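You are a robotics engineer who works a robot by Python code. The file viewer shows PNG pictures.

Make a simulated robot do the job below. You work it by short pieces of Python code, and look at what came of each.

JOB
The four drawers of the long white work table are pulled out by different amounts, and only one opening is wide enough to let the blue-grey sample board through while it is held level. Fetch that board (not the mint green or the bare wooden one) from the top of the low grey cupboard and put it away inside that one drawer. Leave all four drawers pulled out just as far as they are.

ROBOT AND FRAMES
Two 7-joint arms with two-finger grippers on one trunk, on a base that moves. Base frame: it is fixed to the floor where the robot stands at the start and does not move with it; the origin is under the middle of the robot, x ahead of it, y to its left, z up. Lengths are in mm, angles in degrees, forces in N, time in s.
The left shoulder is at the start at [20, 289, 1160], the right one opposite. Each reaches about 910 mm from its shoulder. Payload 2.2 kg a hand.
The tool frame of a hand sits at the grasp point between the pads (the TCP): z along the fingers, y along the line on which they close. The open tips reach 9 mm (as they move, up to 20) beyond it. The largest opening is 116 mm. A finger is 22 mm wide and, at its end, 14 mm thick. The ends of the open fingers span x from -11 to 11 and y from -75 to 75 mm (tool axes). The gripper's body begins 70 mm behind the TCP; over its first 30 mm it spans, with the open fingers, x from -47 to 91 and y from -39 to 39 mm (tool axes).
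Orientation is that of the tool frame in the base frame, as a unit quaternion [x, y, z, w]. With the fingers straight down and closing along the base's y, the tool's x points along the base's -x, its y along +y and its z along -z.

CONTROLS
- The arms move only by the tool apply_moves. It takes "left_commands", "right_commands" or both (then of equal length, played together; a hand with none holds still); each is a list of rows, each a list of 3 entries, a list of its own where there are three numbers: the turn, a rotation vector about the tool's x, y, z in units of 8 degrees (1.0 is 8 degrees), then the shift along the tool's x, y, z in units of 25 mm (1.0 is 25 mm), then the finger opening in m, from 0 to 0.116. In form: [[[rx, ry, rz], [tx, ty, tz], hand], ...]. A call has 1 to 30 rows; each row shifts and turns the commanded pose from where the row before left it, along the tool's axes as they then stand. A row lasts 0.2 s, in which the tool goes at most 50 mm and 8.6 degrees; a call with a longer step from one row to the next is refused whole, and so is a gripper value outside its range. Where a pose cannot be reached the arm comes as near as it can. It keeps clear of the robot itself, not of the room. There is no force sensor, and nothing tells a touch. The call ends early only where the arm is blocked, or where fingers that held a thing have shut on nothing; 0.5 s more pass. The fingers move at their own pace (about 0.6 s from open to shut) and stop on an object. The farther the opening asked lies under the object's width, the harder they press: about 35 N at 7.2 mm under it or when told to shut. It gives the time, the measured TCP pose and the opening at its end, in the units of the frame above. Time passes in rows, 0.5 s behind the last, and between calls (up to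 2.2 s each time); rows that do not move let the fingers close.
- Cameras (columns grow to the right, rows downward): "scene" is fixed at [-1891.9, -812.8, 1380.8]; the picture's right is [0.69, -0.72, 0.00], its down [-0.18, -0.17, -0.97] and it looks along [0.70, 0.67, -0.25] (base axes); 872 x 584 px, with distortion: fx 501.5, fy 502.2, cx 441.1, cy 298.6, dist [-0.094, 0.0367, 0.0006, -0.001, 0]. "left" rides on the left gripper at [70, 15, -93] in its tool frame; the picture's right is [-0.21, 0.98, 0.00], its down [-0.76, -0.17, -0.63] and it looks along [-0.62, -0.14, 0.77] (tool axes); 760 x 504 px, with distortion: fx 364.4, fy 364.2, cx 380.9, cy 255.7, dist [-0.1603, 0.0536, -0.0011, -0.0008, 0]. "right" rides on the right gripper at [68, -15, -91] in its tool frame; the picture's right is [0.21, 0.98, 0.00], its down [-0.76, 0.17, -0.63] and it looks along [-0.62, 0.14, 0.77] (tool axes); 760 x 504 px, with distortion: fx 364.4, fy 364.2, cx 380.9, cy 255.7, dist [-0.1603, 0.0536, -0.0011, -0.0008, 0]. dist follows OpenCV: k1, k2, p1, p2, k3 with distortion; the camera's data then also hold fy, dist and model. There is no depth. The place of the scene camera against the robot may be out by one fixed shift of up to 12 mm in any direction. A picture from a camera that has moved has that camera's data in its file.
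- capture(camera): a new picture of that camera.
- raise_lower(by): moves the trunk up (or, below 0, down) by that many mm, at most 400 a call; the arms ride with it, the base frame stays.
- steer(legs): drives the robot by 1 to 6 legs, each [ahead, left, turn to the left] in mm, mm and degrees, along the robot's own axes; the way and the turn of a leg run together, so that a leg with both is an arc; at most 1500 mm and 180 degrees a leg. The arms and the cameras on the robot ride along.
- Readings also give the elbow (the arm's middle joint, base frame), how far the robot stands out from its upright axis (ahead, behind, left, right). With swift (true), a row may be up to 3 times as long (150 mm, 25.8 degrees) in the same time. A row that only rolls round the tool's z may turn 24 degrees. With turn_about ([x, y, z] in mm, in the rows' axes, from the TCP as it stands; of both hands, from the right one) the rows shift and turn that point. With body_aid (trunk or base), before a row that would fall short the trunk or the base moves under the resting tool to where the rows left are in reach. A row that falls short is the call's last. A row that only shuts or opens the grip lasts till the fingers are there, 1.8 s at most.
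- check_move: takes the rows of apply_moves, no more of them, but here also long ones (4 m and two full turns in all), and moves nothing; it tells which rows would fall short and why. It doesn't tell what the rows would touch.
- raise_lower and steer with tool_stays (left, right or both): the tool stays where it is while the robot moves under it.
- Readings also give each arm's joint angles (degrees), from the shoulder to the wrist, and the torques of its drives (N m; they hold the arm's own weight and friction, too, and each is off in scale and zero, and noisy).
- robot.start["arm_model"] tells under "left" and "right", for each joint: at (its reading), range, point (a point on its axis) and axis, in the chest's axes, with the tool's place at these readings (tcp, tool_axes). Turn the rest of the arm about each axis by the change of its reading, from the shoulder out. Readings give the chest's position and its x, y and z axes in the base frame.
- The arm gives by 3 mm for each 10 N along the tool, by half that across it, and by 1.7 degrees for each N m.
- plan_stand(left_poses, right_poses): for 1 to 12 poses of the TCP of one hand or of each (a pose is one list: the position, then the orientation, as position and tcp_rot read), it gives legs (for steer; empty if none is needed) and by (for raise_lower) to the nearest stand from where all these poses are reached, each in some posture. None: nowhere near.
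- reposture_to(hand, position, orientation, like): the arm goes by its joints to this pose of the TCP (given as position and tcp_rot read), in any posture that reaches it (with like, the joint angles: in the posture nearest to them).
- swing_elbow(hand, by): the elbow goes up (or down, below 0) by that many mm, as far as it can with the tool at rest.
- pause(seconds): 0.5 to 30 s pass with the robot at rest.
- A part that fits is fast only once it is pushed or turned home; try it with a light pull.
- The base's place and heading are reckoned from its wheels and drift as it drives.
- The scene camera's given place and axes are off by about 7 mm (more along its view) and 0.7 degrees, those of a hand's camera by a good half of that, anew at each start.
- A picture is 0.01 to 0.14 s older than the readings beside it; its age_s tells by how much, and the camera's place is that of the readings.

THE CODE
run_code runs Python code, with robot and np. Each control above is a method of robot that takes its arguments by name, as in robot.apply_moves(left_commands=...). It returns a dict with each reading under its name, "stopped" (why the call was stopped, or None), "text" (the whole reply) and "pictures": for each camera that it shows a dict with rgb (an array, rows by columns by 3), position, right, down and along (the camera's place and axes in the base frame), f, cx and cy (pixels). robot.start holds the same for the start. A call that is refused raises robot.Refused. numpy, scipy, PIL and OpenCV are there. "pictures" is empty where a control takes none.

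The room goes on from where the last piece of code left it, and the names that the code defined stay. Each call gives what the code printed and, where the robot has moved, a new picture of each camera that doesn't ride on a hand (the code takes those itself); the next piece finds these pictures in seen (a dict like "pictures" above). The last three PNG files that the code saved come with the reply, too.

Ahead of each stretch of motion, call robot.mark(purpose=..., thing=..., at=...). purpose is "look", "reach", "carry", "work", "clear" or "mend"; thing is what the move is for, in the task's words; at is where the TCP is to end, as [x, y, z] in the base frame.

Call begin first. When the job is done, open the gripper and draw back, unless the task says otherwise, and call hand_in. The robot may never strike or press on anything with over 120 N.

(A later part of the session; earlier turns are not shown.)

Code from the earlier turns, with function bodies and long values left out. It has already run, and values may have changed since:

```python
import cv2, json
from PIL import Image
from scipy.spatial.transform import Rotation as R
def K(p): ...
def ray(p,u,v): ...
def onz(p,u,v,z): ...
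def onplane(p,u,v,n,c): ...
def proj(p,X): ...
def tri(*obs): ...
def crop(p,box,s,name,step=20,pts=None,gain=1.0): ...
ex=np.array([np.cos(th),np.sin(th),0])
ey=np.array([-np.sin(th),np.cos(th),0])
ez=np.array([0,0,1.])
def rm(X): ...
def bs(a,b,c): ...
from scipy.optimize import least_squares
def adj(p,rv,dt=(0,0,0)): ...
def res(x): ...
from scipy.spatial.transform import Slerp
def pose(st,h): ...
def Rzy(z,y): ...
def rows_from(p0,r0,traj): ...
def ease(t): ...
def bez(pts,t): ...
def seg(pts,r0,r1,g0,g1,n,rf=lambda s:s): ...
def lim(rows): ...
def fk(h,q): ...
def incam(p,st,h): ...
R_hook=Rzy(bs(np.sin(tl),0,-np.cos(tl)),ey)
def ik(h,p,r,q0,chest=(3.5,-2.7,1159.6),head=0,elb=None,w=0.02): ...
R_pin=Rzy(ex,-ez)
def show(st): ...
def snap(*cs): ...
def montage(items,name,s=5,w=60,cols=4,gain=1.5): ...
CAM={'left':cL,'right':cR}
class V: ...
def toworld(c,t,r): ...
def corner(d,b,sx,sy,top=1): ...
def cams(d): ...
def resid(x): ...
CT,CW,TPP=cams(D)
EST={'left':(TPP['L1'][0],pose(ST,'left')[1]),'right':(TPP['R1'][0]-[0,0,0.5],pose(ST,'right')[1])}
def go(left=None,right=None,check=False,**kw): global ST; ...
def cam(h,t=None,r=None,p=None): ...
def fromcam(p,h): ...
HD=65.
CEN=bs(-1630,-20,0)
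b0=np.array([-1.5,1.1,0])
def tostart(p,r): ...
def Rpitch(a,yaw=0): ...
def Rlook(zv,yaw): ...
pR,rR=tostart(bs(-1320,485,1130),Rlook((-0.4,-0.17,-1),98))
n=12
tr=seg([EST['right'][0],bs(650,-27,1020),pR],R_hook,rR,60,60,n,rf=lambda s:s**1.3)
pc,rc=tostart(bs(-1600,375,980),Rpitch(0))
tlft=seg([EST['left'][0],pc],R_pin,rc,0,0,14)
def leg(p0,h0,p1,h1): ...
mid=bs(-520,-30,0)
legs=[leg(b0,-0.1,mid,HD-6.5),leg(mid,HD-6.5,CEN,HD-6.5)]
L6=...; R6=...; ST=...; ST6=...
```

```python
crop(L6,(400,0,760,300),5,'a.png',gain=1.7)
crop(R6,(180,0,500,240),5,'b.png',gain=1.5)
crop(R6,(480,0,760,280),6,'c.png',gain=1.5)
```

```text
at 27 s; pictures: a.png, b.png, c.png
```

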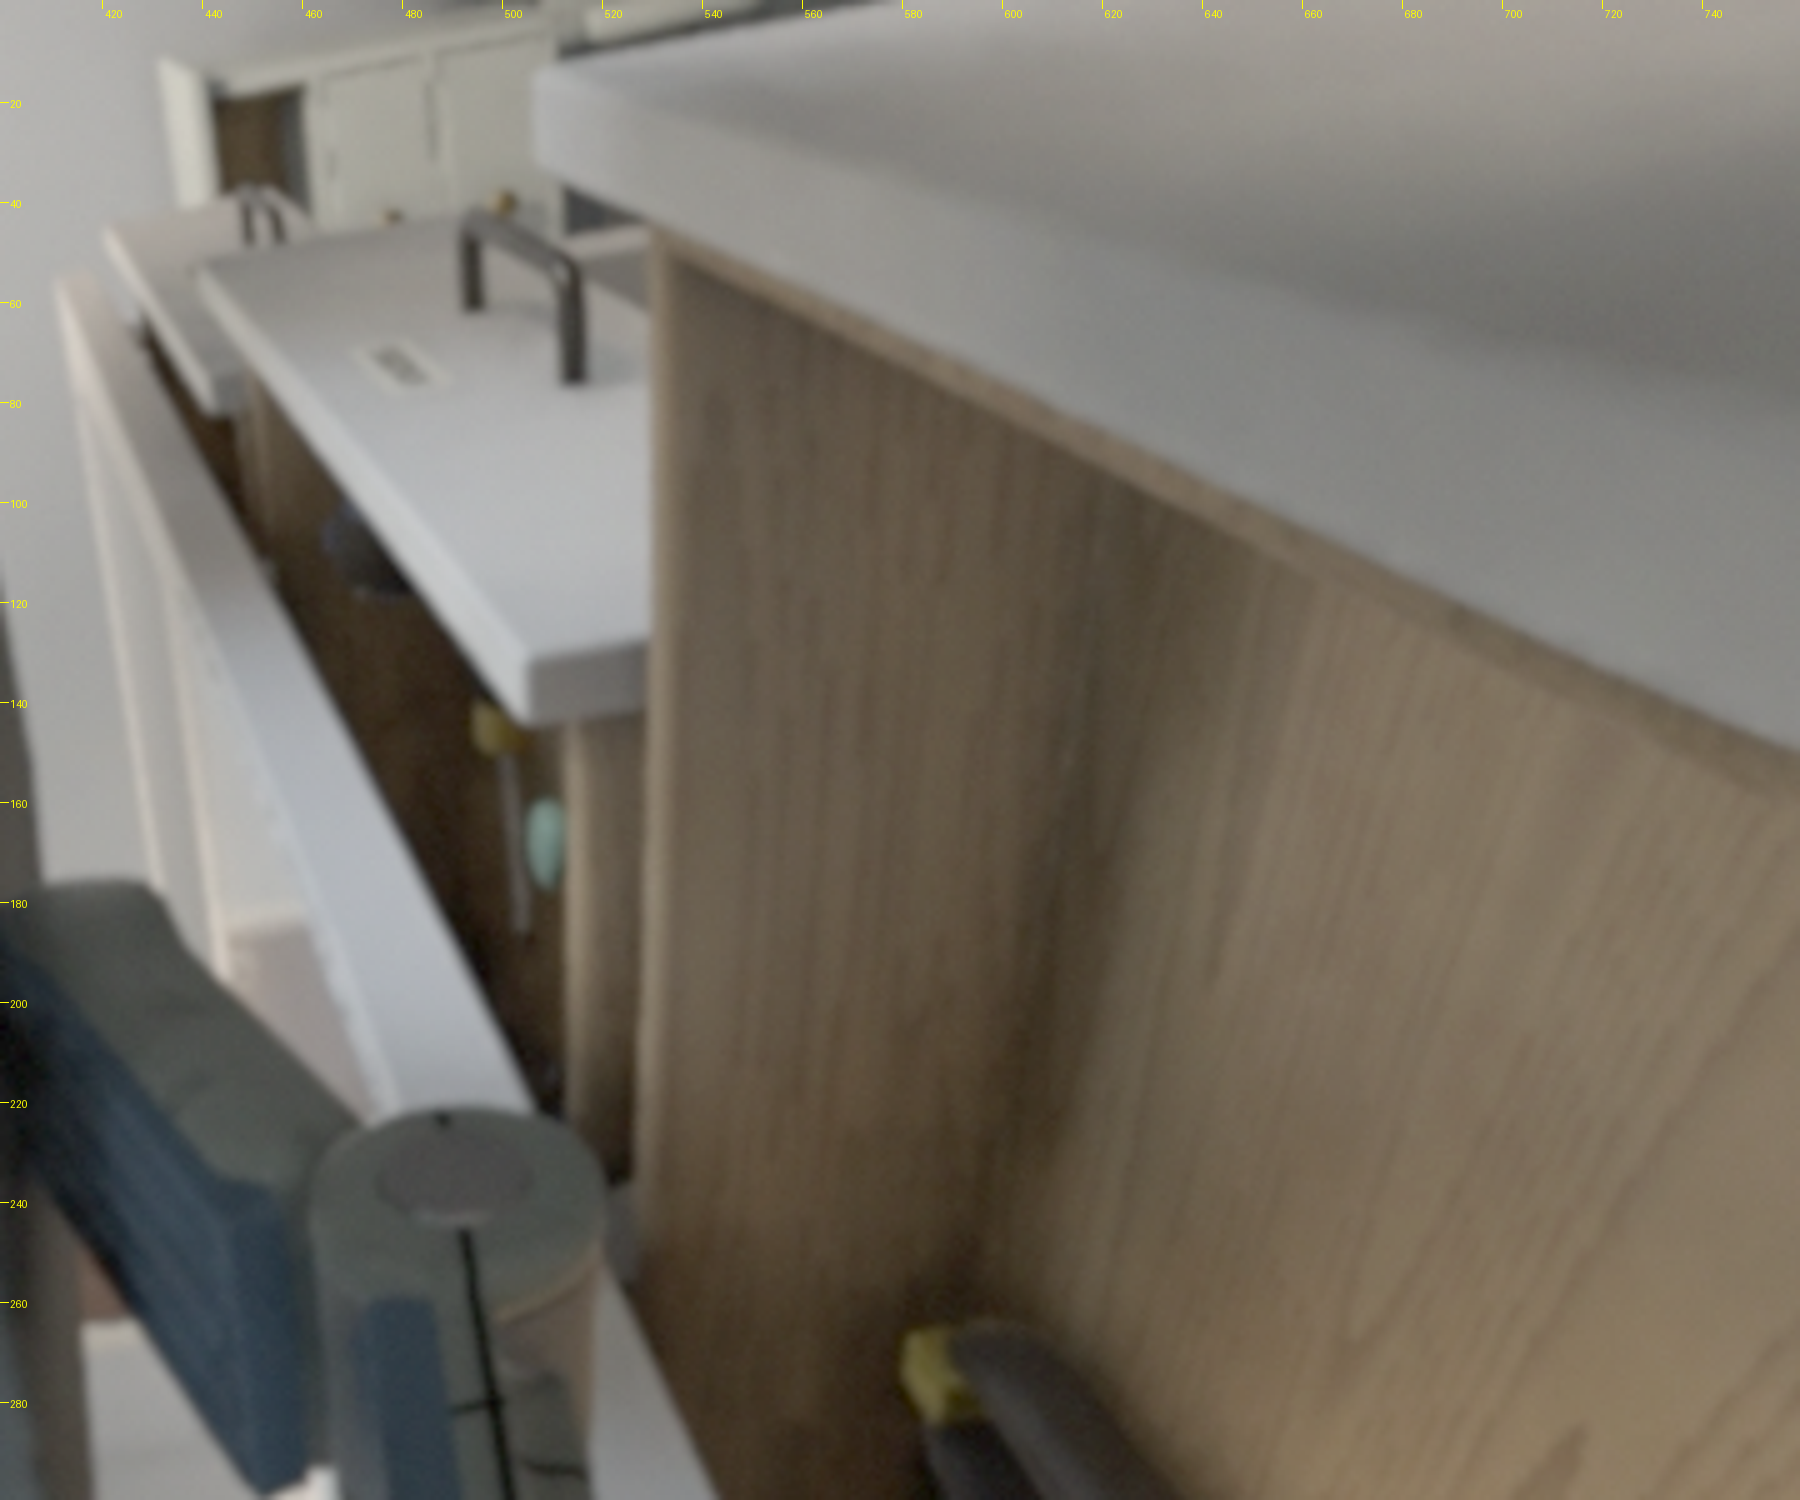

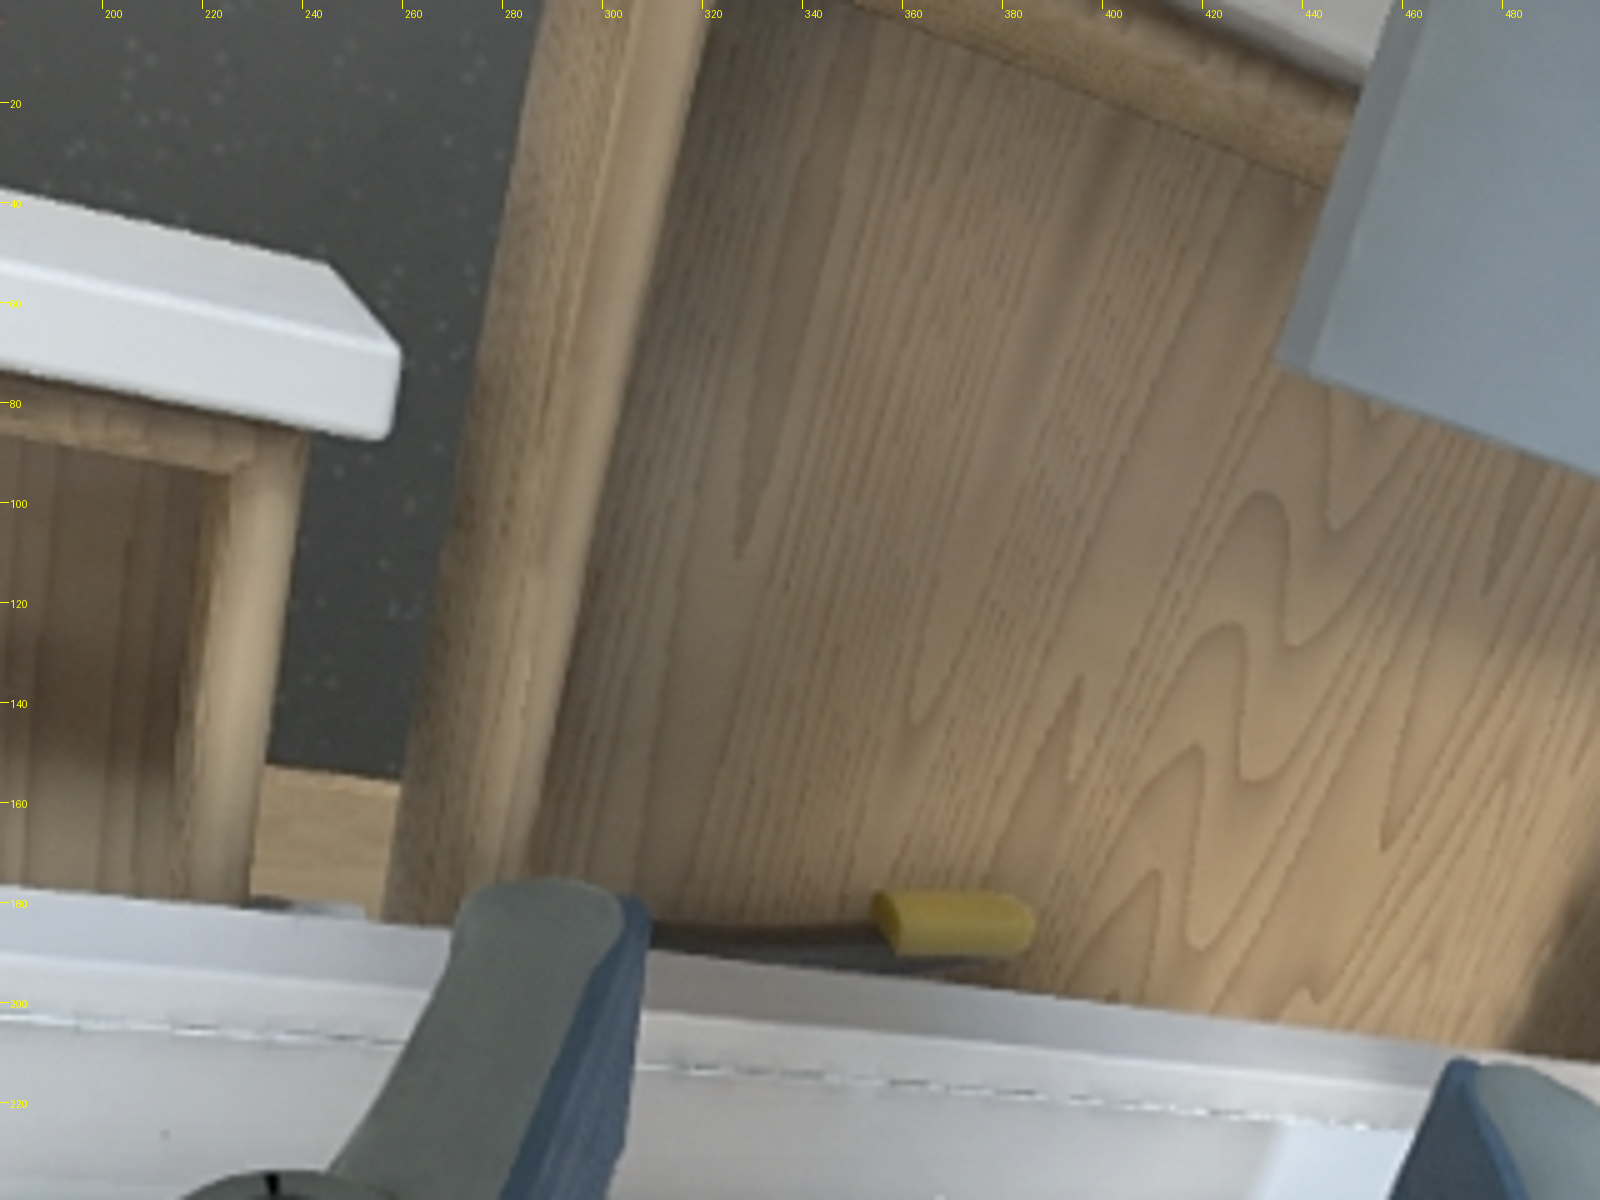

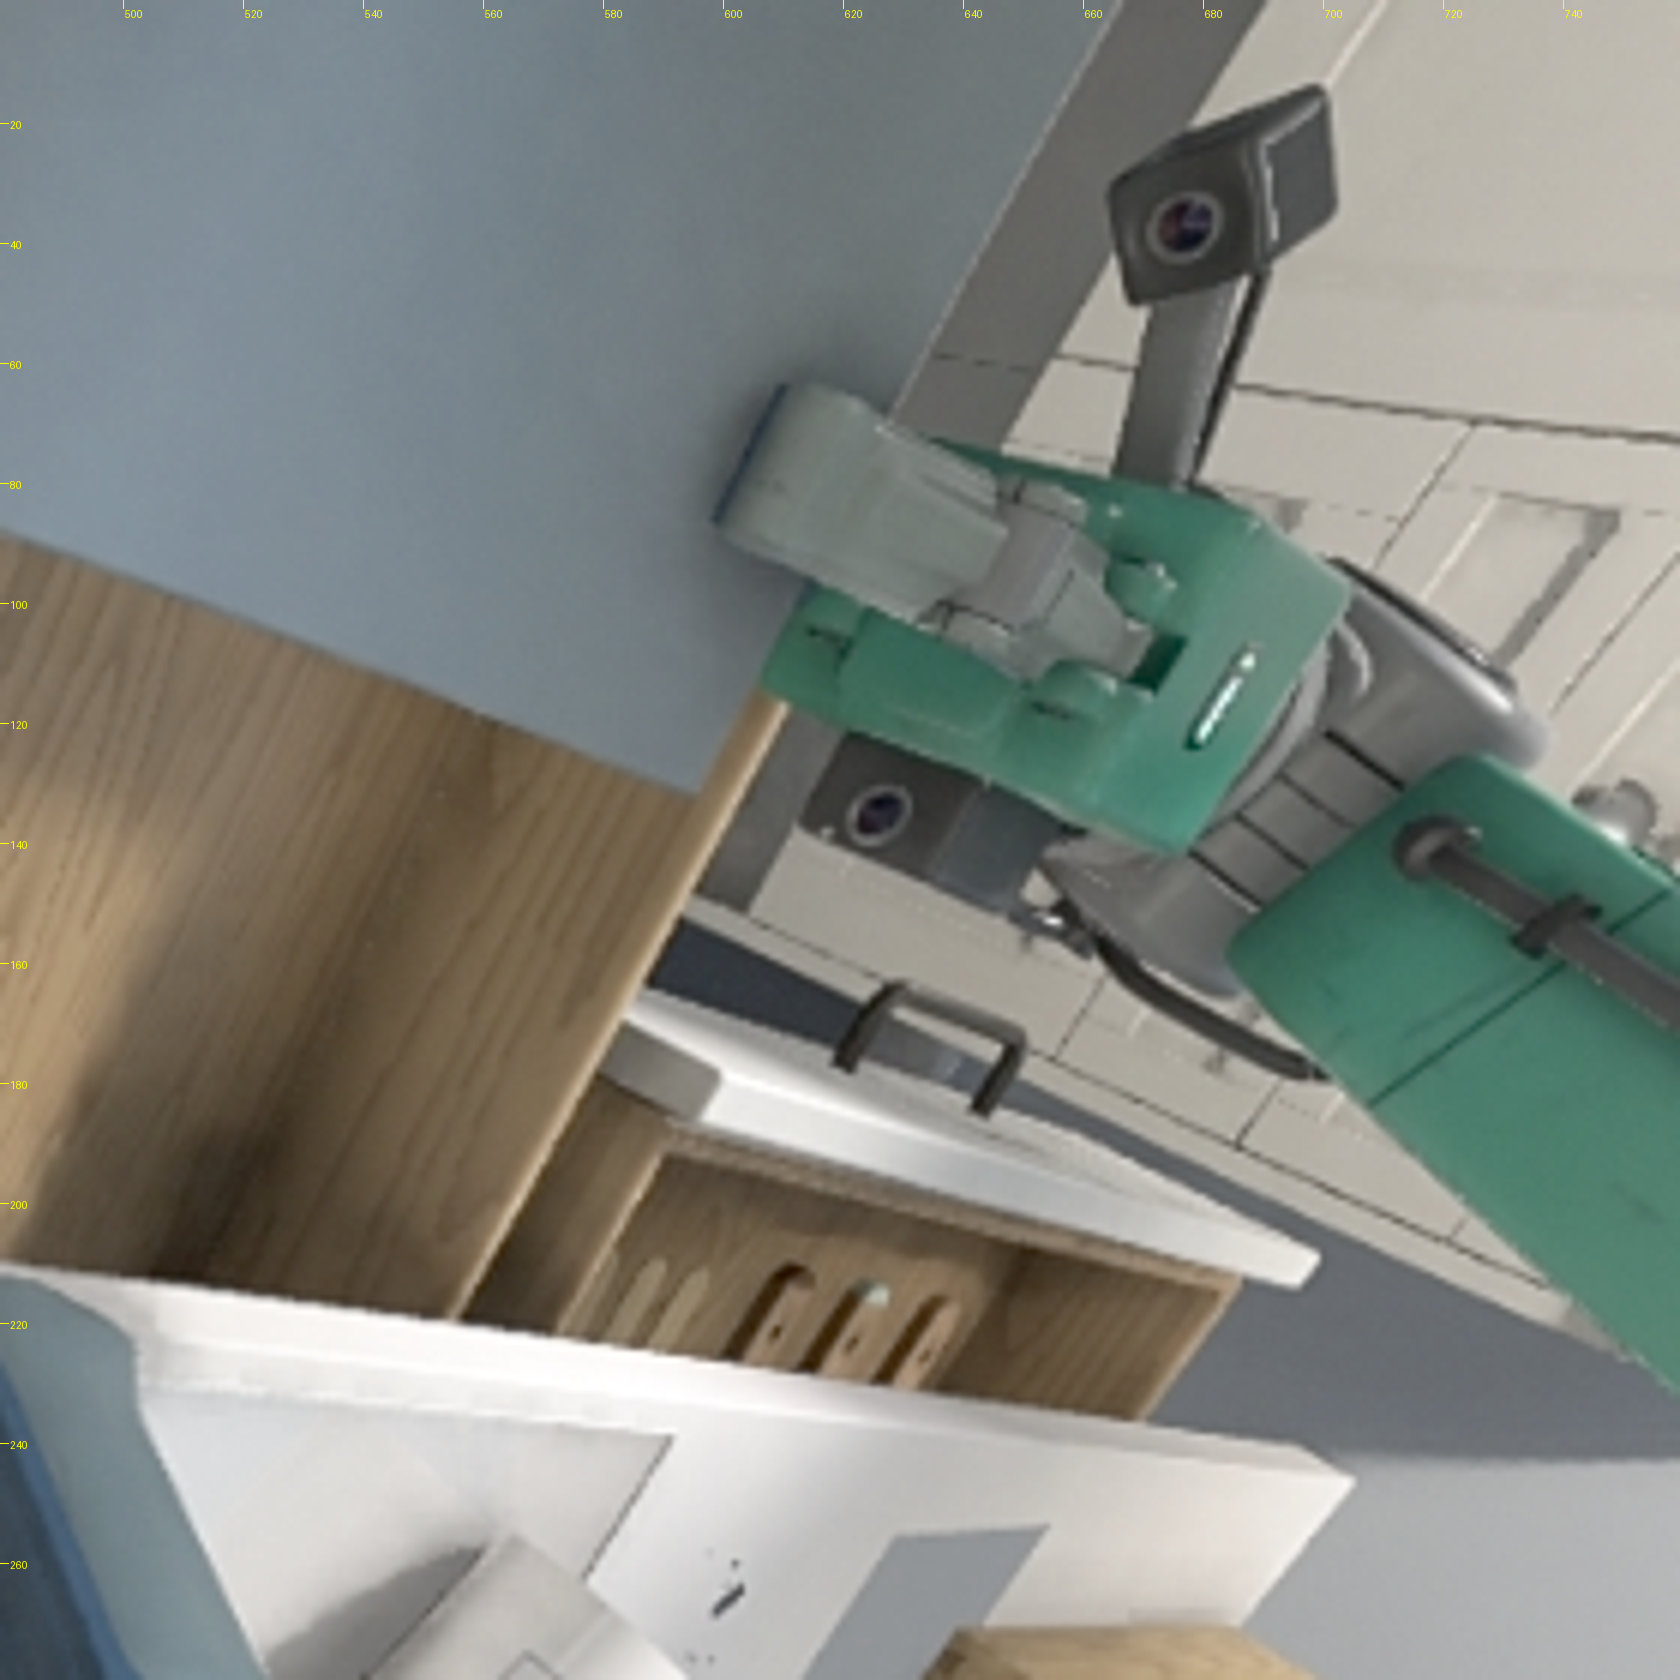

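```python
def best(h,p,st):
    t,r=pose(st,h);t2=p['position']-r.apply(CAM[h]['position']);return (2*t+t2)/3,r
EST['left']=best('left',L6,ST6);EST['right']=best('right',R6,ST6)
cl=cam('left',p=L6);cr=cam('right',p=R6);print('cams',rm(cl['position']),rm(cr['position']))
tL,rL=EST['left'];tR,rR_=EST['right']
print('left lens in R6',proj(cr,cl['position']),'(677,37)','tips',proj(cr,tL+rL.apply([[10.5,-6,19],[-10.5,-6,19]])),'(610,63.5),(598,86.5)')
print('right lens in L6',proj(cl,cr['position']),'tips',proj(cl,tR+rR_.apply([[10.5,-29.6,18],[-10.5,-29.6,18]])))
for nm,o in [('d3 in',[(cl,505,144),(cr,256.5,87.5)]),('d3 out',[(cl,505,131.5),(cr,259.5,69)]),('knob',[(cl,498,145),(cr,136,133)]),('yellow end',[(cl,679,349),(cr,386,185)])]:
    X,e=tri(*o);print(nm,rm(X),e)
print('table top edge R',[rm(onz(cr,*q,900)) for q in [(0,175),(180,190.5),(310,201.5),(460,217),(705,246.3)]])
print('table top edge L',[rm(onz(cl,*q,900)) for q in [(411,57),(445,135),(479,220),(544,402)]])
print('table bot edge R',[rm(onz(cr,*q,866)) for q in [(0,160),(180,176.5),(310,189.7),(460,208),(696,240.3)]])
print('table bot edge L',[rm(onz(cl,*q,866)) for q in [(417,55),(460,129),(506,221),(543,299),(585,397)]])
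for z in [843,850]:
  print('white inner',z,[rm(onz(cl,*q,z)) for q in [(507.5,33),(620,87),(759,148)]],[rm(onz(cr,*q,z)) for q in [(414,0),(453,17.5)]])
for z in [820,828,835]:
  print('wood inner',z,[rm(onz(cl,*q,z)) for q in [(533,51),(620,94.5),(759,162)]],[rm(onz(cr,*q,z)) for q in [(348,0),(444,37)]])
  print('right wall',z,[rm(onz(cl,*q,z)) for q in [(534,60),(531,230)]],[rm(onz(cr,*q,z)) for q in [(321.5,0),(285,175)]])
  print('left wall',z,[rm(onz(cr,*q,z)) for q in [(553,219),(604,120)]])
print('cam2 lens',[rL.inv().apply(onplane(cr,625.5,135,rL.apply([0,1,0]),rL.apply([0,1,0])@tL+y)-tL) for y in [-5,0,5]])
print('board far left top',[rL.inv().apply(onplane(cr,441,74,rL.apply([0,0,1]),rL.apply([0,0,1])@tL+188)-tL)],'near left',rL.inv().apply(onplane(cr,595,132.5,rL.apply([0,1,0]),rL.apply([0,1,0])@tL-7)-tL))
print('far left bottom in left cam',onplane(CT['left'],407,156,[0,0,1],188),onplane(CT['left'],401.5,153,[0,0,1],188))
crop(L6,(140,110,340,270),7,'a.png',gain=1.7)
crop(L6,(540,200,760,504),5,'b.png',gain=1.7)
```

```text
cams [-1666.9   300.    967.1] [-1231.5   424.3  1217.9]
left lens in R6 [[677.8  36.6]] (677,37) tips [[610.1  61.6]
 [598.6  84.5]] (610,63.5),(598,86.5)
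right lens in L6 [[207.5 145.2]] tips [[297.5 171.2]
 [304.6 186.8]]
d3 in [-1286.1   481.5   861.4] [0.6, 0.6]
d3 out [-1286.2   465.8   861. ] [0.1, 0.1]
knob [-1185.    537.3   844.6] [8.3, 8.3]
yellow end [-1505.3   591.6   767.4] [2.4, 2.4]
table top edge R [array([-1105.1,   574.2,   900. ]), array([-1229.2,   573.3,   900. ]), array([-1348.4,   572.2,   900. ]), array([-1545.1,   571.2,   900. ]), array([-2503.2,   565.2,   900. ])]
table top edge L [array([-224.6,  570.3,  900. ]), array([-1034.6,   561.6,   900. ]), array([-1307.1,   562.7,   900. ]), array([-1541.5,   565.1,   900. ])]
table bot edge R [array([-1094. ,   577.1,   866. ]), array([-1228.2,   574.8,   866. ]), array([-1357.8,   574.1,   866. ]), array([-1571.5,   573.4,   866. ]), array([-2523.5,   565.1,   866. ])]
table bot edge L [array([-43.8, 601.3, 866. ]), array([-994.2,  572. ,  866. ]), array([-1303.3,   574. ,   866. ]), array([-1436.1,   573.1,   866. ]), array([-1538.3,   575.2,   866. ])]
white inner 843 [array([-1245.3,   373.7,   843. ]), array([-1463.6,   373.5,   843. ]), array([-1555.3,   371.3,   843. ])] [array([-1421.6,   364.2,   843. ]), array([-1472.2,   363.5,   843. ])]
white inner 850 [array([-1269.1,   369.5,   850. ]), array([-1475. ,   369.4,   850. ]), array([-1561.6,   367.3,   850. ])] [array([-1418.1,   365.3,   850. ]), array([-1467.7,   364.7,   850. ])]
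wood inner 820 [array([-1257.5,   393.7,   820. ]), array([-1427.2,   391.8,   820. ]), array([-1537.5,   389.6,   820. ])] [array([-1363.4,   384.6,   820. ]), array([-1484.3,   382.7,   820. ])]
right wall 820 [array([-1260.6,   402.3,   820. ]), array([-1265.9,   625.2,   820. ])] [array([-1337.7,   392.9,   820. ]), array([-1340.3,   578.8,   820. ])]
left wall 820 [array([-1857.3,   588.2,   820. ]), array([-1848.4,   390.9,   820. ])]
wood inner 828 [array([-1279.8,   388.6,   828. ]), array([-1440.3,   386.8,   828. ]), array([-1544.5,   384.7,   828. ])] [array([-1360.8,   385.4,   828. ]), array([-1479.2,   383.5,   828. ])]
right wall 828 [array([-1282.7,   396.7,   828. ]), array([-1287.7,   607.5,   828. ])] [array([-1335.5,   393.6,   828. ]), array([-1338.1,   575.7,   828. ])]
left wall 828 [array([-1844.7,   584.9,   828. ]), array([-1836. ,   391.6,   828. ])]
wood inner 835 [array([-1299.3,   384.1,   835. ]), array([-1451.7,   382.4,   835. ]), array([-1550.7,   380.5,   835. ])] [array([-1358.5,   386.1,   835. ]), array([-1474.7,   384.2,   835. ])]
right wall 835 [array([-1302. ,   391.9,   835. ]), array([-1306.8,   592. ,   835. ])] [array([-1333.7,   394.1,   835. ]), array([-1336.2,   573. ,   835. ])]
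left wall 835 [array([-1833.7,   582.1,   835. ]), array([-1825.2,   392.2,   835. ])]
cam2 lens [array([-39.9,  -5. , -68.7]), array([-39.7,  -0. , -77.5]), array([-39.4,   5. , -86.3])]
board far left top [array([-52.6,  -6.5, 188. ])] near left [-50.3  -7.  -10.7]
far left bottom in left cam [-57.2   9.2 188. ] [-53.7   5.2 188. ]
at 27 s; pictures: a.png, b.png
```

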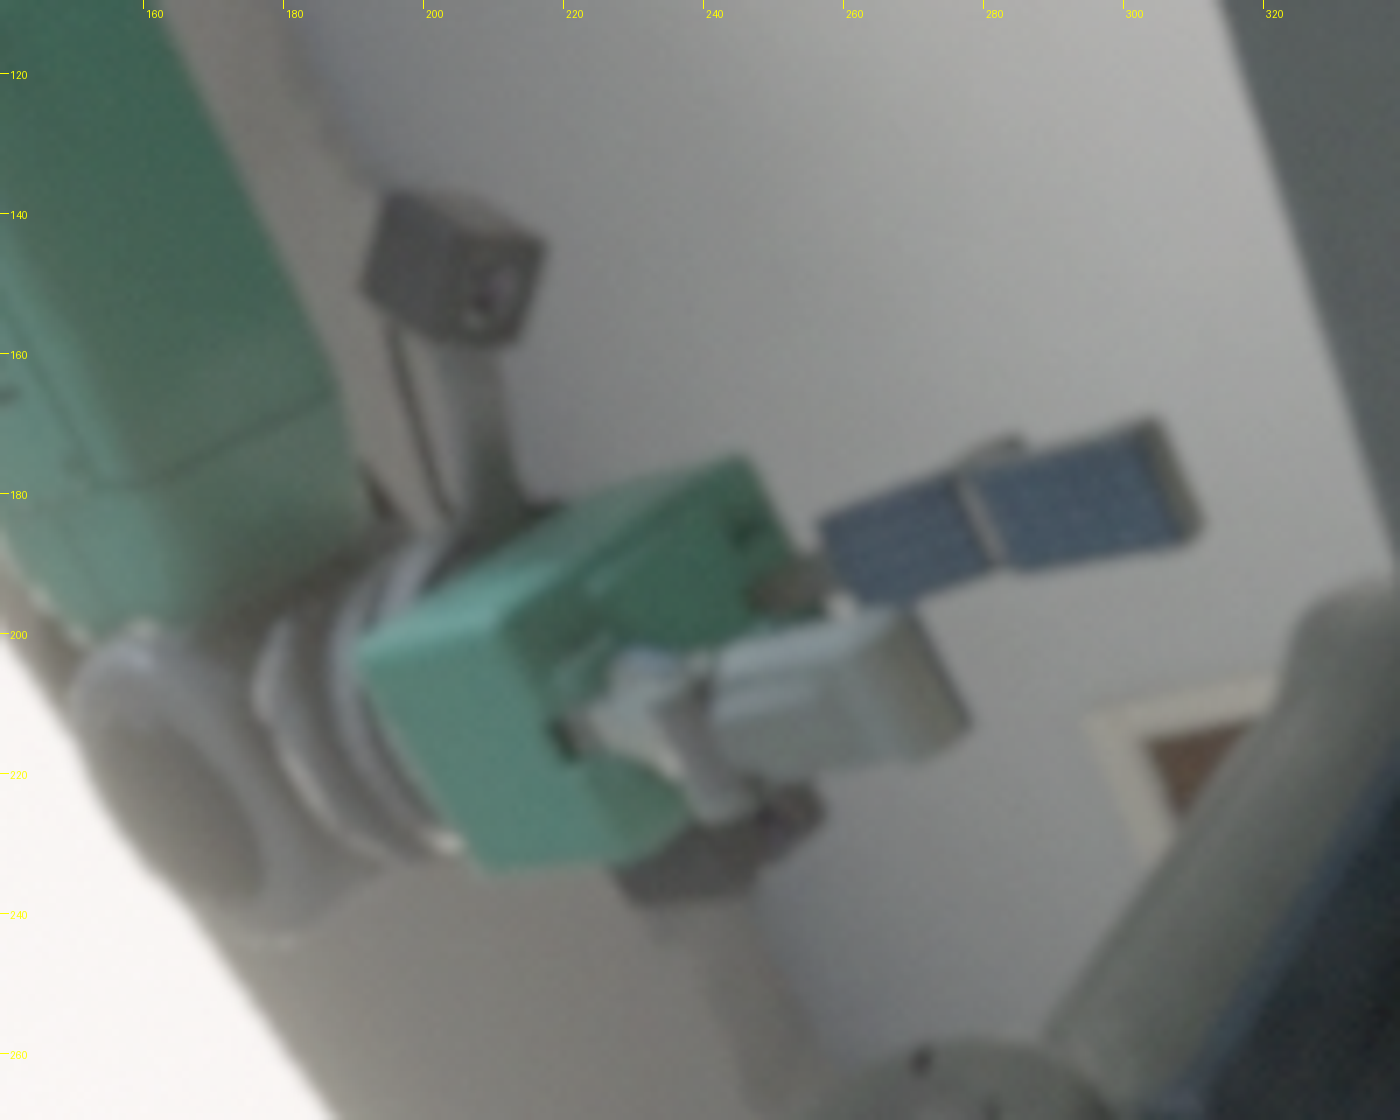

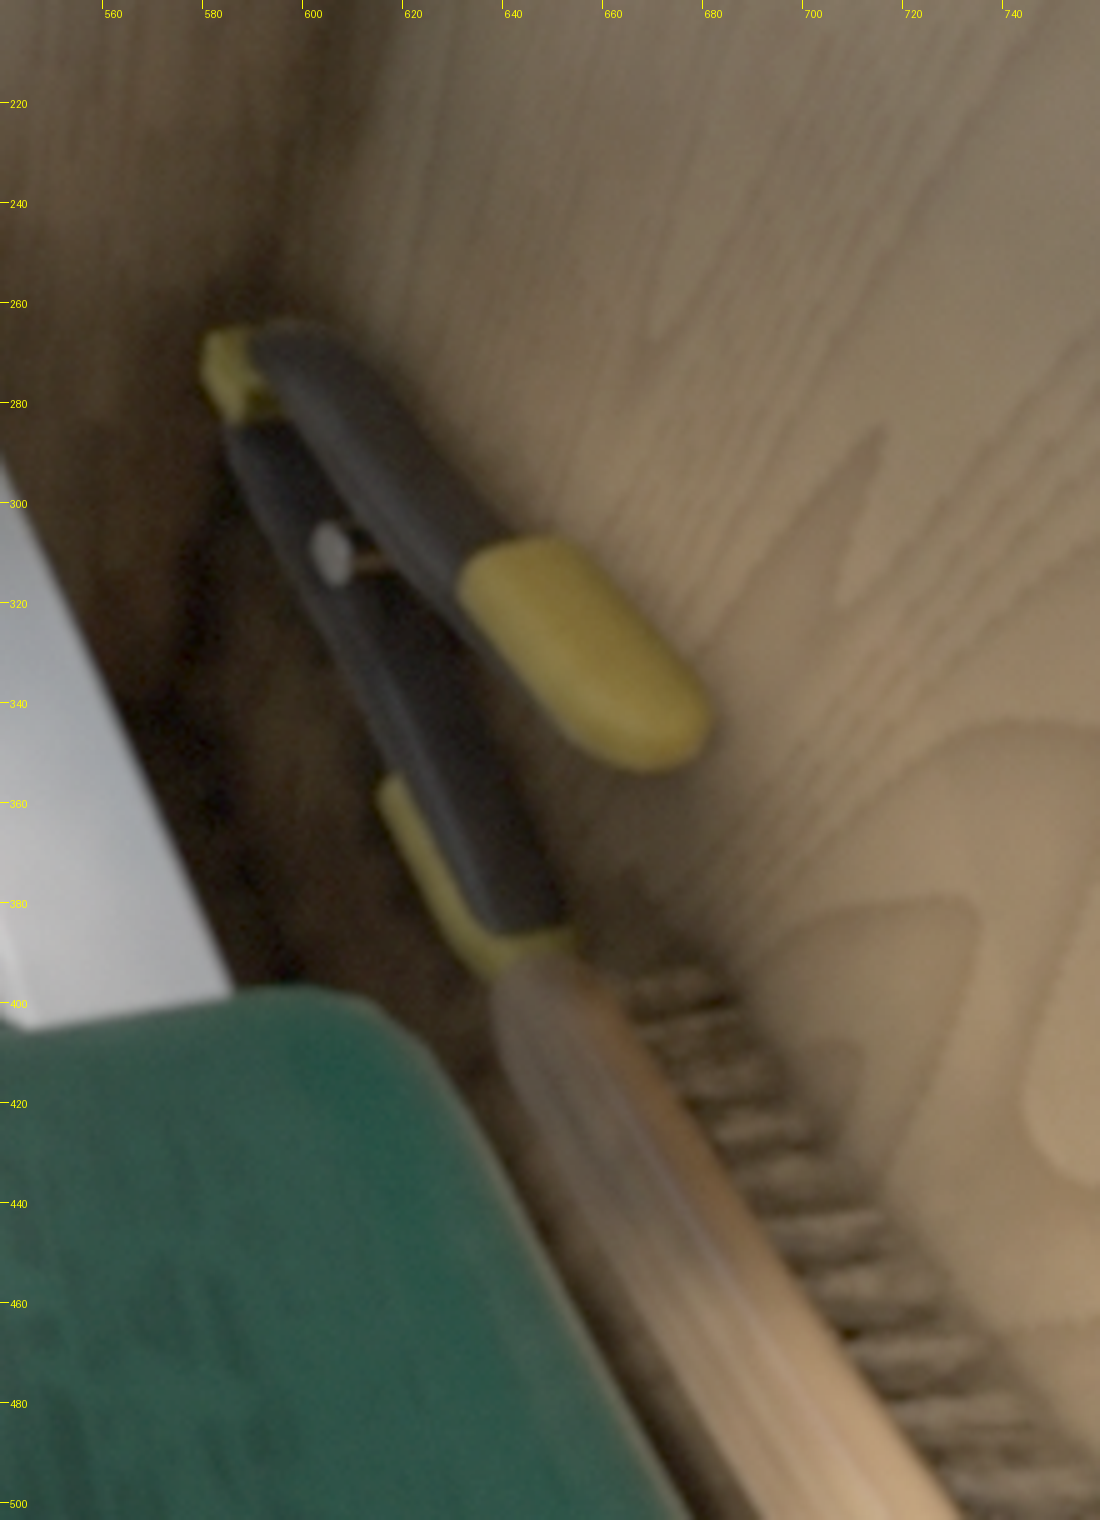

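```python
def fit_drawer(SH,PTS,LNS,TOOL,BRD,verbose=True):
    w=V()
    for h in CT: w.add(h+'cr',[0,0,0],0.15);w.add(h+'ct',[0,0,0],0.8)
    for k in SH: w.add(k+'r',[0,0,0],0.15);w.add(k+'t',[0,0,0],1.0 if k[0]=='L' else 2.0)
    for n_,val in dict(psi=0.2,yt=570,zt=898,zb=866,yf=364,zf=860,yw=384,zs=845,xr=-1335,xl=-1815,z0=745).items(): w.add(n_,val)
    for k in BRD: w.add('bd'+k,[-51,-11.5,0.5,0],[2,2,3,1.5])
    for n_,(obs,zc) in PTS.items():
        X,e=tri(*[(toworld(CT[SH[k][0]],*SH[k][1]),a,b) for k,a,b in obs]);w.add(n_,X)
    def build(d):
        tp={k:(t+d[k+'t'],r*R.from_rotvec(np.radians(d[k+'r']))) for k,(h,(t,r)) in SH.items()}
        return tp,{k:toworld(adj(CT[h],np.radians(d[h+'cr']),d[h+'ct']),*tp[k]) for k,(h,_) in SH.items()}
    def f(x):
        d=w.d(x);tp,cw=build(d);r=[];Rz=R.from_euler('z',d['psi'],degrees=True);O=bs(-1550,480,0)
        T=lambda a,b,c:Rz.apply(bs(a,b,c)-O)+O
        for n_,(obs,zc) in PTS.items():
            for k,a,b in obs: r+=list((proj(cw[k],d[n_])[0]-[a,b])/1.0)
            if zc: r.append((d[n_][2]-d[zc])/0.5)
        for (ax,c1,c2,sg),obs in LNS:
            e0=T(-1550,d[c1],d[c2]) if ax=='x' else T(d[c1],480,d[c2]);ed=Rz.apply(ex if ax=='x' else ey)
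            for k,a,b in obs:
                o,dd=ray(cw[k],a,b);n_=np.cross(e0-o,ed);n_/=np.linalg.norm(n_);r.append(n_@dd*364/sg)
        for k,kk,X,a,b in TOOL: r+=list((proj(cw[k],tp[kk][0]+tp[kk][1].apply(X))[0]-[a,b])/1.0)
        for kk,obs in BRD.items():
            for k,(sx,sy,sz),a,b in obs: r+=list((proj(cw[k],tp[kk][0]+tp[kk][1].apply(bpt(d['bd'+kk],sx,sy,sz)))[0]-[a,b])/1.0)
        return np.r_[r,(x-np.array(w.x))/np.array(w.sd)]
    s=least_squares(f,np.array(w.x));d=w.d(s.x);sd=w.d(np.sqrt(np.diag(np.linalg.inv(s.jac.T@s.jac))))
    if verbose:
        for k in d:
            if k not in PTS: print(k,np.round(d[k],2).tolist(),np.round(sd[k],1).tolist())
        print(s.fun[:-len(w.x)])
    return (d,)+build(d)
def bpt(b,sx,sy,sz):
    # sx 0: table side, 1: robot side; sy -1 top, 1 bottom; sz 0 near, 1 far
    p=np.array([b[0]+139*sx,6*sy,b[1]+200*sz])-[0,0,19]
    return R.from_euler('xy',[-b[2],b[3]],degrees=True).apply(p)+[0,0,19]
SH={'L6':('left',EST['left']),'R6':('right',EST['right'])}
PTS={'A':([('L6',716,285),('R6',396,134.5)],'z0'),'B':([('L6',707,320.5),('R6',393.7,155.5)],'z0'),'C':([('L6',670,268),('R6',362.5,145)],'z0'),'Dd':([('L6',734,381),('R6',411,173.5)],'z0'),
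 'd3i':([('L6',505,144),('R6',256.5,87.5)],'zf'),'d3o':([('L6',505,131.5),('R6',259.5,69)],'zf')}
LNS=[(('x','yt','zt',1.5),[('R6',180,190.5),('R6',310,201.5),('R6',460,217),('R6',705,246.3),('L6',411,57),('L6',445,135),('L6',479,220)]),
(('x','yt','zb',1),[('R6',180,176.5),('R6',310,189.7),('R6',460,208),('R6',696,240.3),('L6',460,129),('L6',506,221),('L6',543,299),('L6',586,398)]),
(('x','yf','zf',1.5),[('L6',507.5,33),('L6',620,87),('L6',759,148),('R6',414,0),('R6',453,17.5)]),
(('x','yw','zs',3),[('L6',533,51),('L6',620,94.5),('L6',759,162),('R6',348,0),('R6',444,37)]),
(('y','xr','zs',2),[('L6',534,60),('L6',531,230),('R6',321.5,0),('R6',285,175)]),
(('y','xl','zs',2),[('R6',553,219),('R6',604,120)])]
TOOL=[('R6','L6',[10.5,-6,19.3],610,63.5),('R6','L6',[-10.5,-6,19.3],598,86.5),('L6','R6',[10.5,-29.6,18],301.5,171.5),('L6','R6',[-10.5,-29.6,18],308.5,187)]
BRD={'L6':[('R6',(0,-1,1),441,74),('R6',(0,1,1),434.3,72.3),('R6',(0,-1,0),595,132.5),('L6',(0,-1,0),394.5,361),('L6',(0,1,0),423,357.5),('L6',(0,1,1),407,156)]}
DR,TP6,CW6=fit_drawer(SH,PTS,LNS,TOOL,BRD)
c=CW6['R6']
print('d1 front inner',rm(onz(c,596,186,DR['zf'])),rm(onz(c,696,214,DR['zf'])),'d3',rm(DR['d3i']))
print('wood inner from R',rm(onz(c,348,0,DR['zs'])),'floor/left wall',rm(onz(c,511,212,DR['z0'])),'floor/right wall',rm(onz(CW6['L6'],600,215,DR['z0'])))
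print('yellow front',rm(onz(c,383,178.5,DR['z0']+10)),'brush',rm(onz(CW6['L6'],735,475,DR['z0'])))
```

```text
leftcr [0.09, 0.12, 0.05] [0.1, 0.1, 0.1]
leftct [0.18, 0.33, -0.58] [0.7, 0.4, 0.7]
rightcr [-0.11, 0.15, -0.08] [0.1, 0.1, 0.1]
rightct [0.15, 0.15, -0.79] [0.7, 0.7, 0.8]
L6r [0.11, 0.12, 0.08] [0.1, 0.1, 0.1]
L6t [-0.66, -0.14, 0.2] [0.9, 0.9, 0.9]
R6r [-0.1, 0.18, -0.08] [0.1, 0.1, 0.1]
R6t [2.66, 0.57, -0.81] [1.5, 1.2, 1.2]
psi 0.6 0.2
yt 570.36 1.6
zt 898.27 2.0
zb 867.42 1.4
yf 361.52 1.2
zf 861.09 1.4
yw 377.02 1.7
zs 843.72 1.9
xr -1330.48 2.0
xl -1817.11 6.2
z0 760.86 1.5
bdL6 [-49.39, -10.99, 0.99, -1.43] [0.8, 0.8, 0.3, 0.3]
[ 0.1 -0.1  0.   0.2  0.   0.3 -0.3  0.   0.6  0.1 -0.3  0.   0.3 -0.1
 -0.2  0.  -0.  -0.   0.1  0.   0.8  0.6 -0.3 -0.5  0.4  0.5 -0.2 -0.1
  0.1  0.2  0.1  0.2 -0.  -0.3 -0.3  0.1 -0.1  0.2  0.  -0.6  0.   0.7
  0.1  0.2 -0.4  1.1 -0.2  0.9 -1.6 -1.3  0.4  0.6  1.2 -2.  -1.5  0.9
  0.7 -0.  -0.5 -0.4  0.4 -0.1  0.1  0.5 -0.3 -0.9  0.2 -0.9  0.2  0.2
  1.7 -1.4  0.4  1.1  0.  -0.9  0.4  1.6  0.2 -0.6 -3.1]
d1 front inner [-1864.5   493.4   861.1] [-2406.4   488.1   861.1] d3 [-1284.5   480.9   861.3]
wood inner from R [-1353.9   385.8   843.7] floor/left wall [-1807.1   608.3   760.9] floor/right wall [-1328.3   568.4   760.9]
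yellow front [-1496.1   581.1   770.9] brush [-1586.2   639.4   760.9]
at 27 s; pictures: none, as the robot has not moved
```

```python
print('knuckles closed',onplane(CT['left'],490.5,234,[1,0,0],11.9),onplane(CT['left'],267.5,272,[1,0,0],11.9))
p0=EST['left'][0];pe=bs(-1545,495,814)
ctrl=[p0,bs(-1552,480,985),bs(-1545,500,985),bs(-1545,495,930),pe]
n=20;tlft=[]
for i in range(1,n+1):
    s_=ease(i/n);p=bez(ctrl,s_);pit=10*ease(np.clip((858-p[2])/44,0,1))
    r=Slerp([0,1],R.concatenate([EST['left'][1],Rpitch(pit,0)]))(min(1,i/5))
    tlft.append((p,r,0));print(rm(p),round(pit,1),rm(p+r.apply([0,0,-207])))
robot.mark(purpose='carry',thing='blue-grey sample board',at=pe.round().tolist())
if go(tlft):
    L7,R7=snap('left','right');ST7=ST;print(rm(fromcam(L7,'left')),rm(fromcam(R7,'right')))
```

```text
knuckles closed [ 11.9  29.2 -21.2] [ 11.9 -29.6 -21.2]
[-1573.6   372.2   980.4] 0.0 [-1780.6   370.9   981. ]
[-1571.9   381.    980.7] 0.0 [-1778.8   380.1   981.2]
[-1569.2   394.    981.2] 0.0 [-1776.2   393.4   981.6]
[-1566.    409.6   981.7] 0.0 [-1773.    409.2   981.9]
[-1562.5   426.    981.8] 0.0 [-1769.5   426.    981.8]
[-1559.    442.    981.1] 0.0 [-1766.    442.    981.1]
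[-1555.7   456.4   979.1] 0.0 [-1762.7   456.4   979.1]
[-1552.8   468.6   975.3] 0.0 [-1759.8   468.6   975.3]
[-1550.5   478.2   969.2] 0.0 [-1757.5   478.2   969.2]
[-1548.6   485.2   960.3] 0.0 [-1755.6   485.2   960.3]
[-1547.2   490.    948.4] 0.0 [-1754.2   490.    948.4]
[-1546.2   492.9   933.7] 0.0 [-1753.2   492.9   933.7]
[-1545.6   494.5   916.5] 0.0 [-1752.6   494.5   916.5]
[-1545.3   495.1   897.5] 0.0 [-1752.3   495.1   897.5]
[-1545.1   495.3   877.7] 0.0 [-1752.1   495.3   877.7]
[-1545.    495.2   858.3] 0.0 [-1752.    495.2   858.3]
[-1545.    495.1   840.8] 3.4 [-1751.6   495.1   853. ]
[-1545.    495.    826.7] 8.0 [-1750.    495.    855.4]
[-1545.    495.    817.3] 9.8 [-1749.    495.    852.7]
[-1545.   495.   814.] 10.0 [-1748.9   495.    849.9]
left max step [ 4.6 19.8]
every row is in reach
t 31.5 stopped None base [-1590.3, 153.0, 59.0] chest [-1588.7, 159.4, 1159.2] out [711.0, 305.0, 417.0, 374.0]
left room [-1544.9   494.4   815.1] z [0.986, -0.001, -0.168] y [-0.168, -0.001, -0.986] grip 11.1 q [99.6, 11.1, -0.1, 100.1, -76.1, 78.8, 88.8] elbow [-1765.5   466.5  1185. ] tq [31.41, 0.72, 2.92, -0.55, 0.16, 1.63, -0.02]
right room [-1293.1   480.   1129.4] z [-0.363, -0.16, -0.918] y [-0.92, -0.091, 0.38] grip 58.4 q [118.6, 4.2, 53.9, 48.5, -24.6, -92.8, 2.2] elbow [-1189.7   172.1  1317.2] tq [24.14, 2.4, 7.35, -5.83, 0.7, -0.06, -0.11]
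[-1545.3   495.6   813.8] [-1293.5   479.4  1127.6]
at 32 s; pictures: scene, left.png, right.png
```

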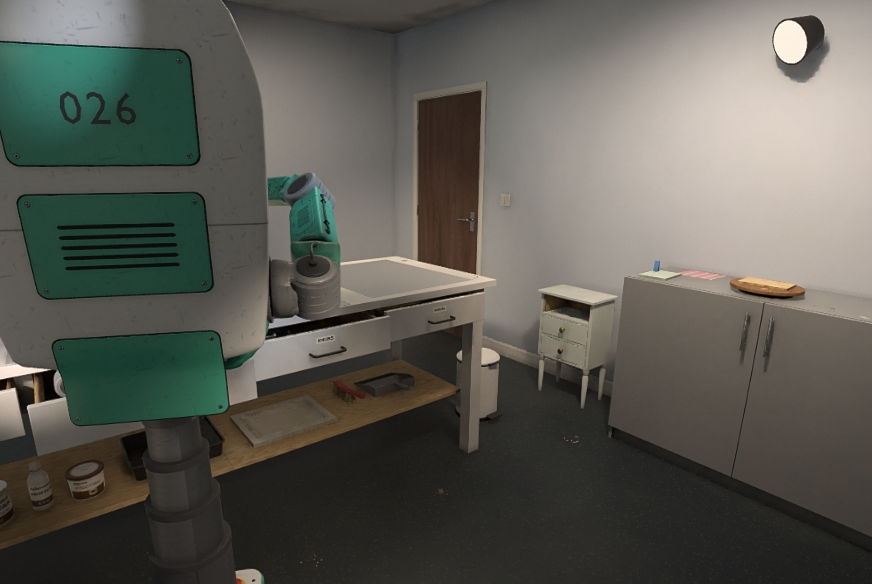

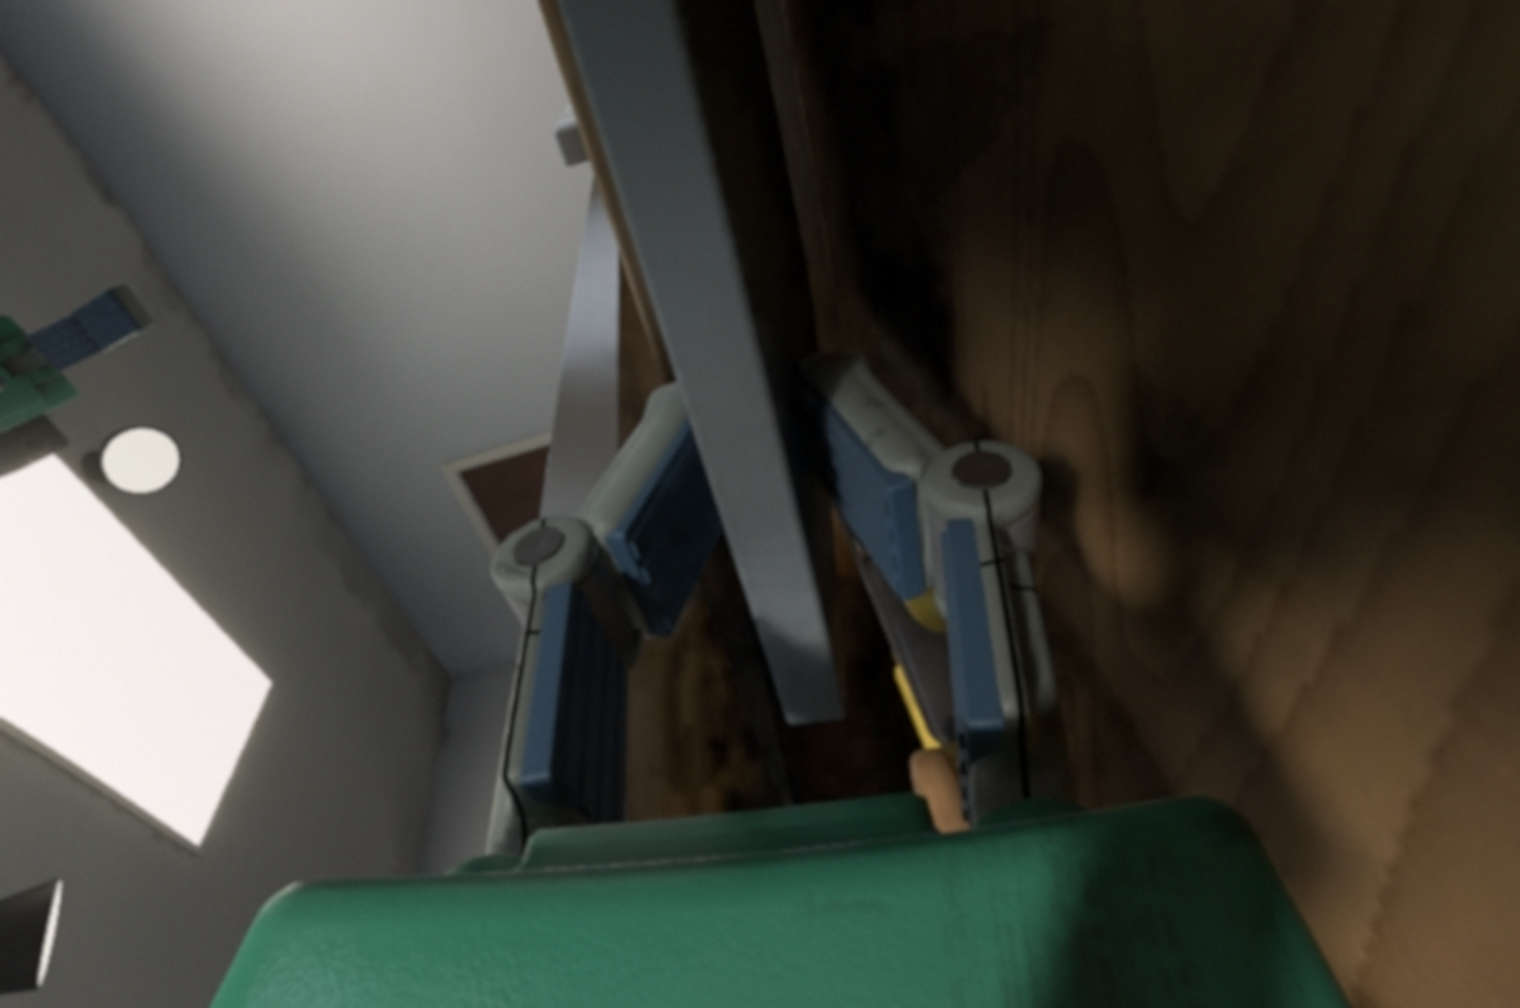

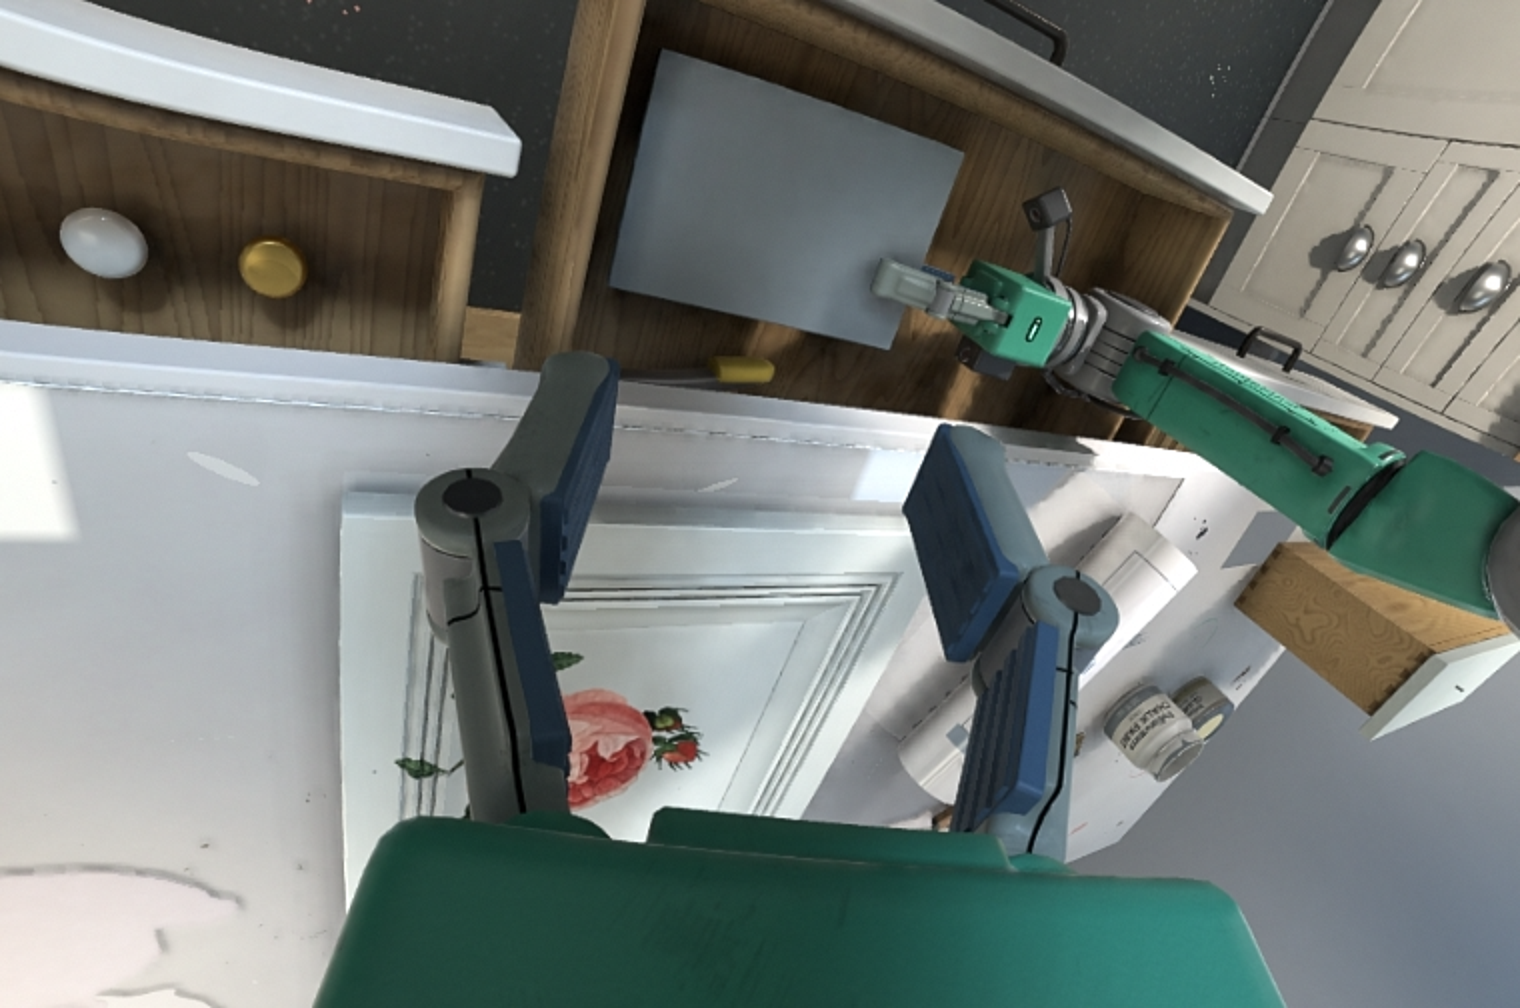

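```python
SH.update({'L7':('left',best('left',L7,ST7)),'R7':('right',best('right',R7,ST7))})
def rect(c,rgb,z,x0=-1680,x1=-1400,y0=400,y1=620,s=3):
    xs,ys=np.meshgrid(np.arange(x0,x1,1/s),np.arange(y1,y0,-1/s))
    X=xs.reshape(-1,1)*ex+ys.reshape(-1,1)*ey+z*ez;uv=proj(c,X).reshape(xs.shape+(2,)).astype(np.float32)
    g=cv2.remap(cv2.cvtColor(rgb,cv2.COLOR_RGB2GRAY).astype(np.float32),uv[...,0],uv[...,1],cv2.INTER_CUBIC)
    g=np.log(np.clip(g,0,255)+5);return np.clip(128+900*(cv2.GaussianBlur(g,(0,0),1.5)-cv2.GaussianBlur(g,(0,0),12)),0,255).astype(np.uint8)
c7=toworld(adj(CT['left'],np.radians(DR['leftcr']),DR['leftct']),*SH['L7'][1])
Image.fromarray(np.hstack([rect(CW6['R6'],R6['rgb'],761),rect(c7,L7['rgb'],761)])).save('a.png')
crop(R7,(280,0,660,240),4,'b.png',gain=1.6)
```

```text
at 32 s; pictures: a.png, b.png
```

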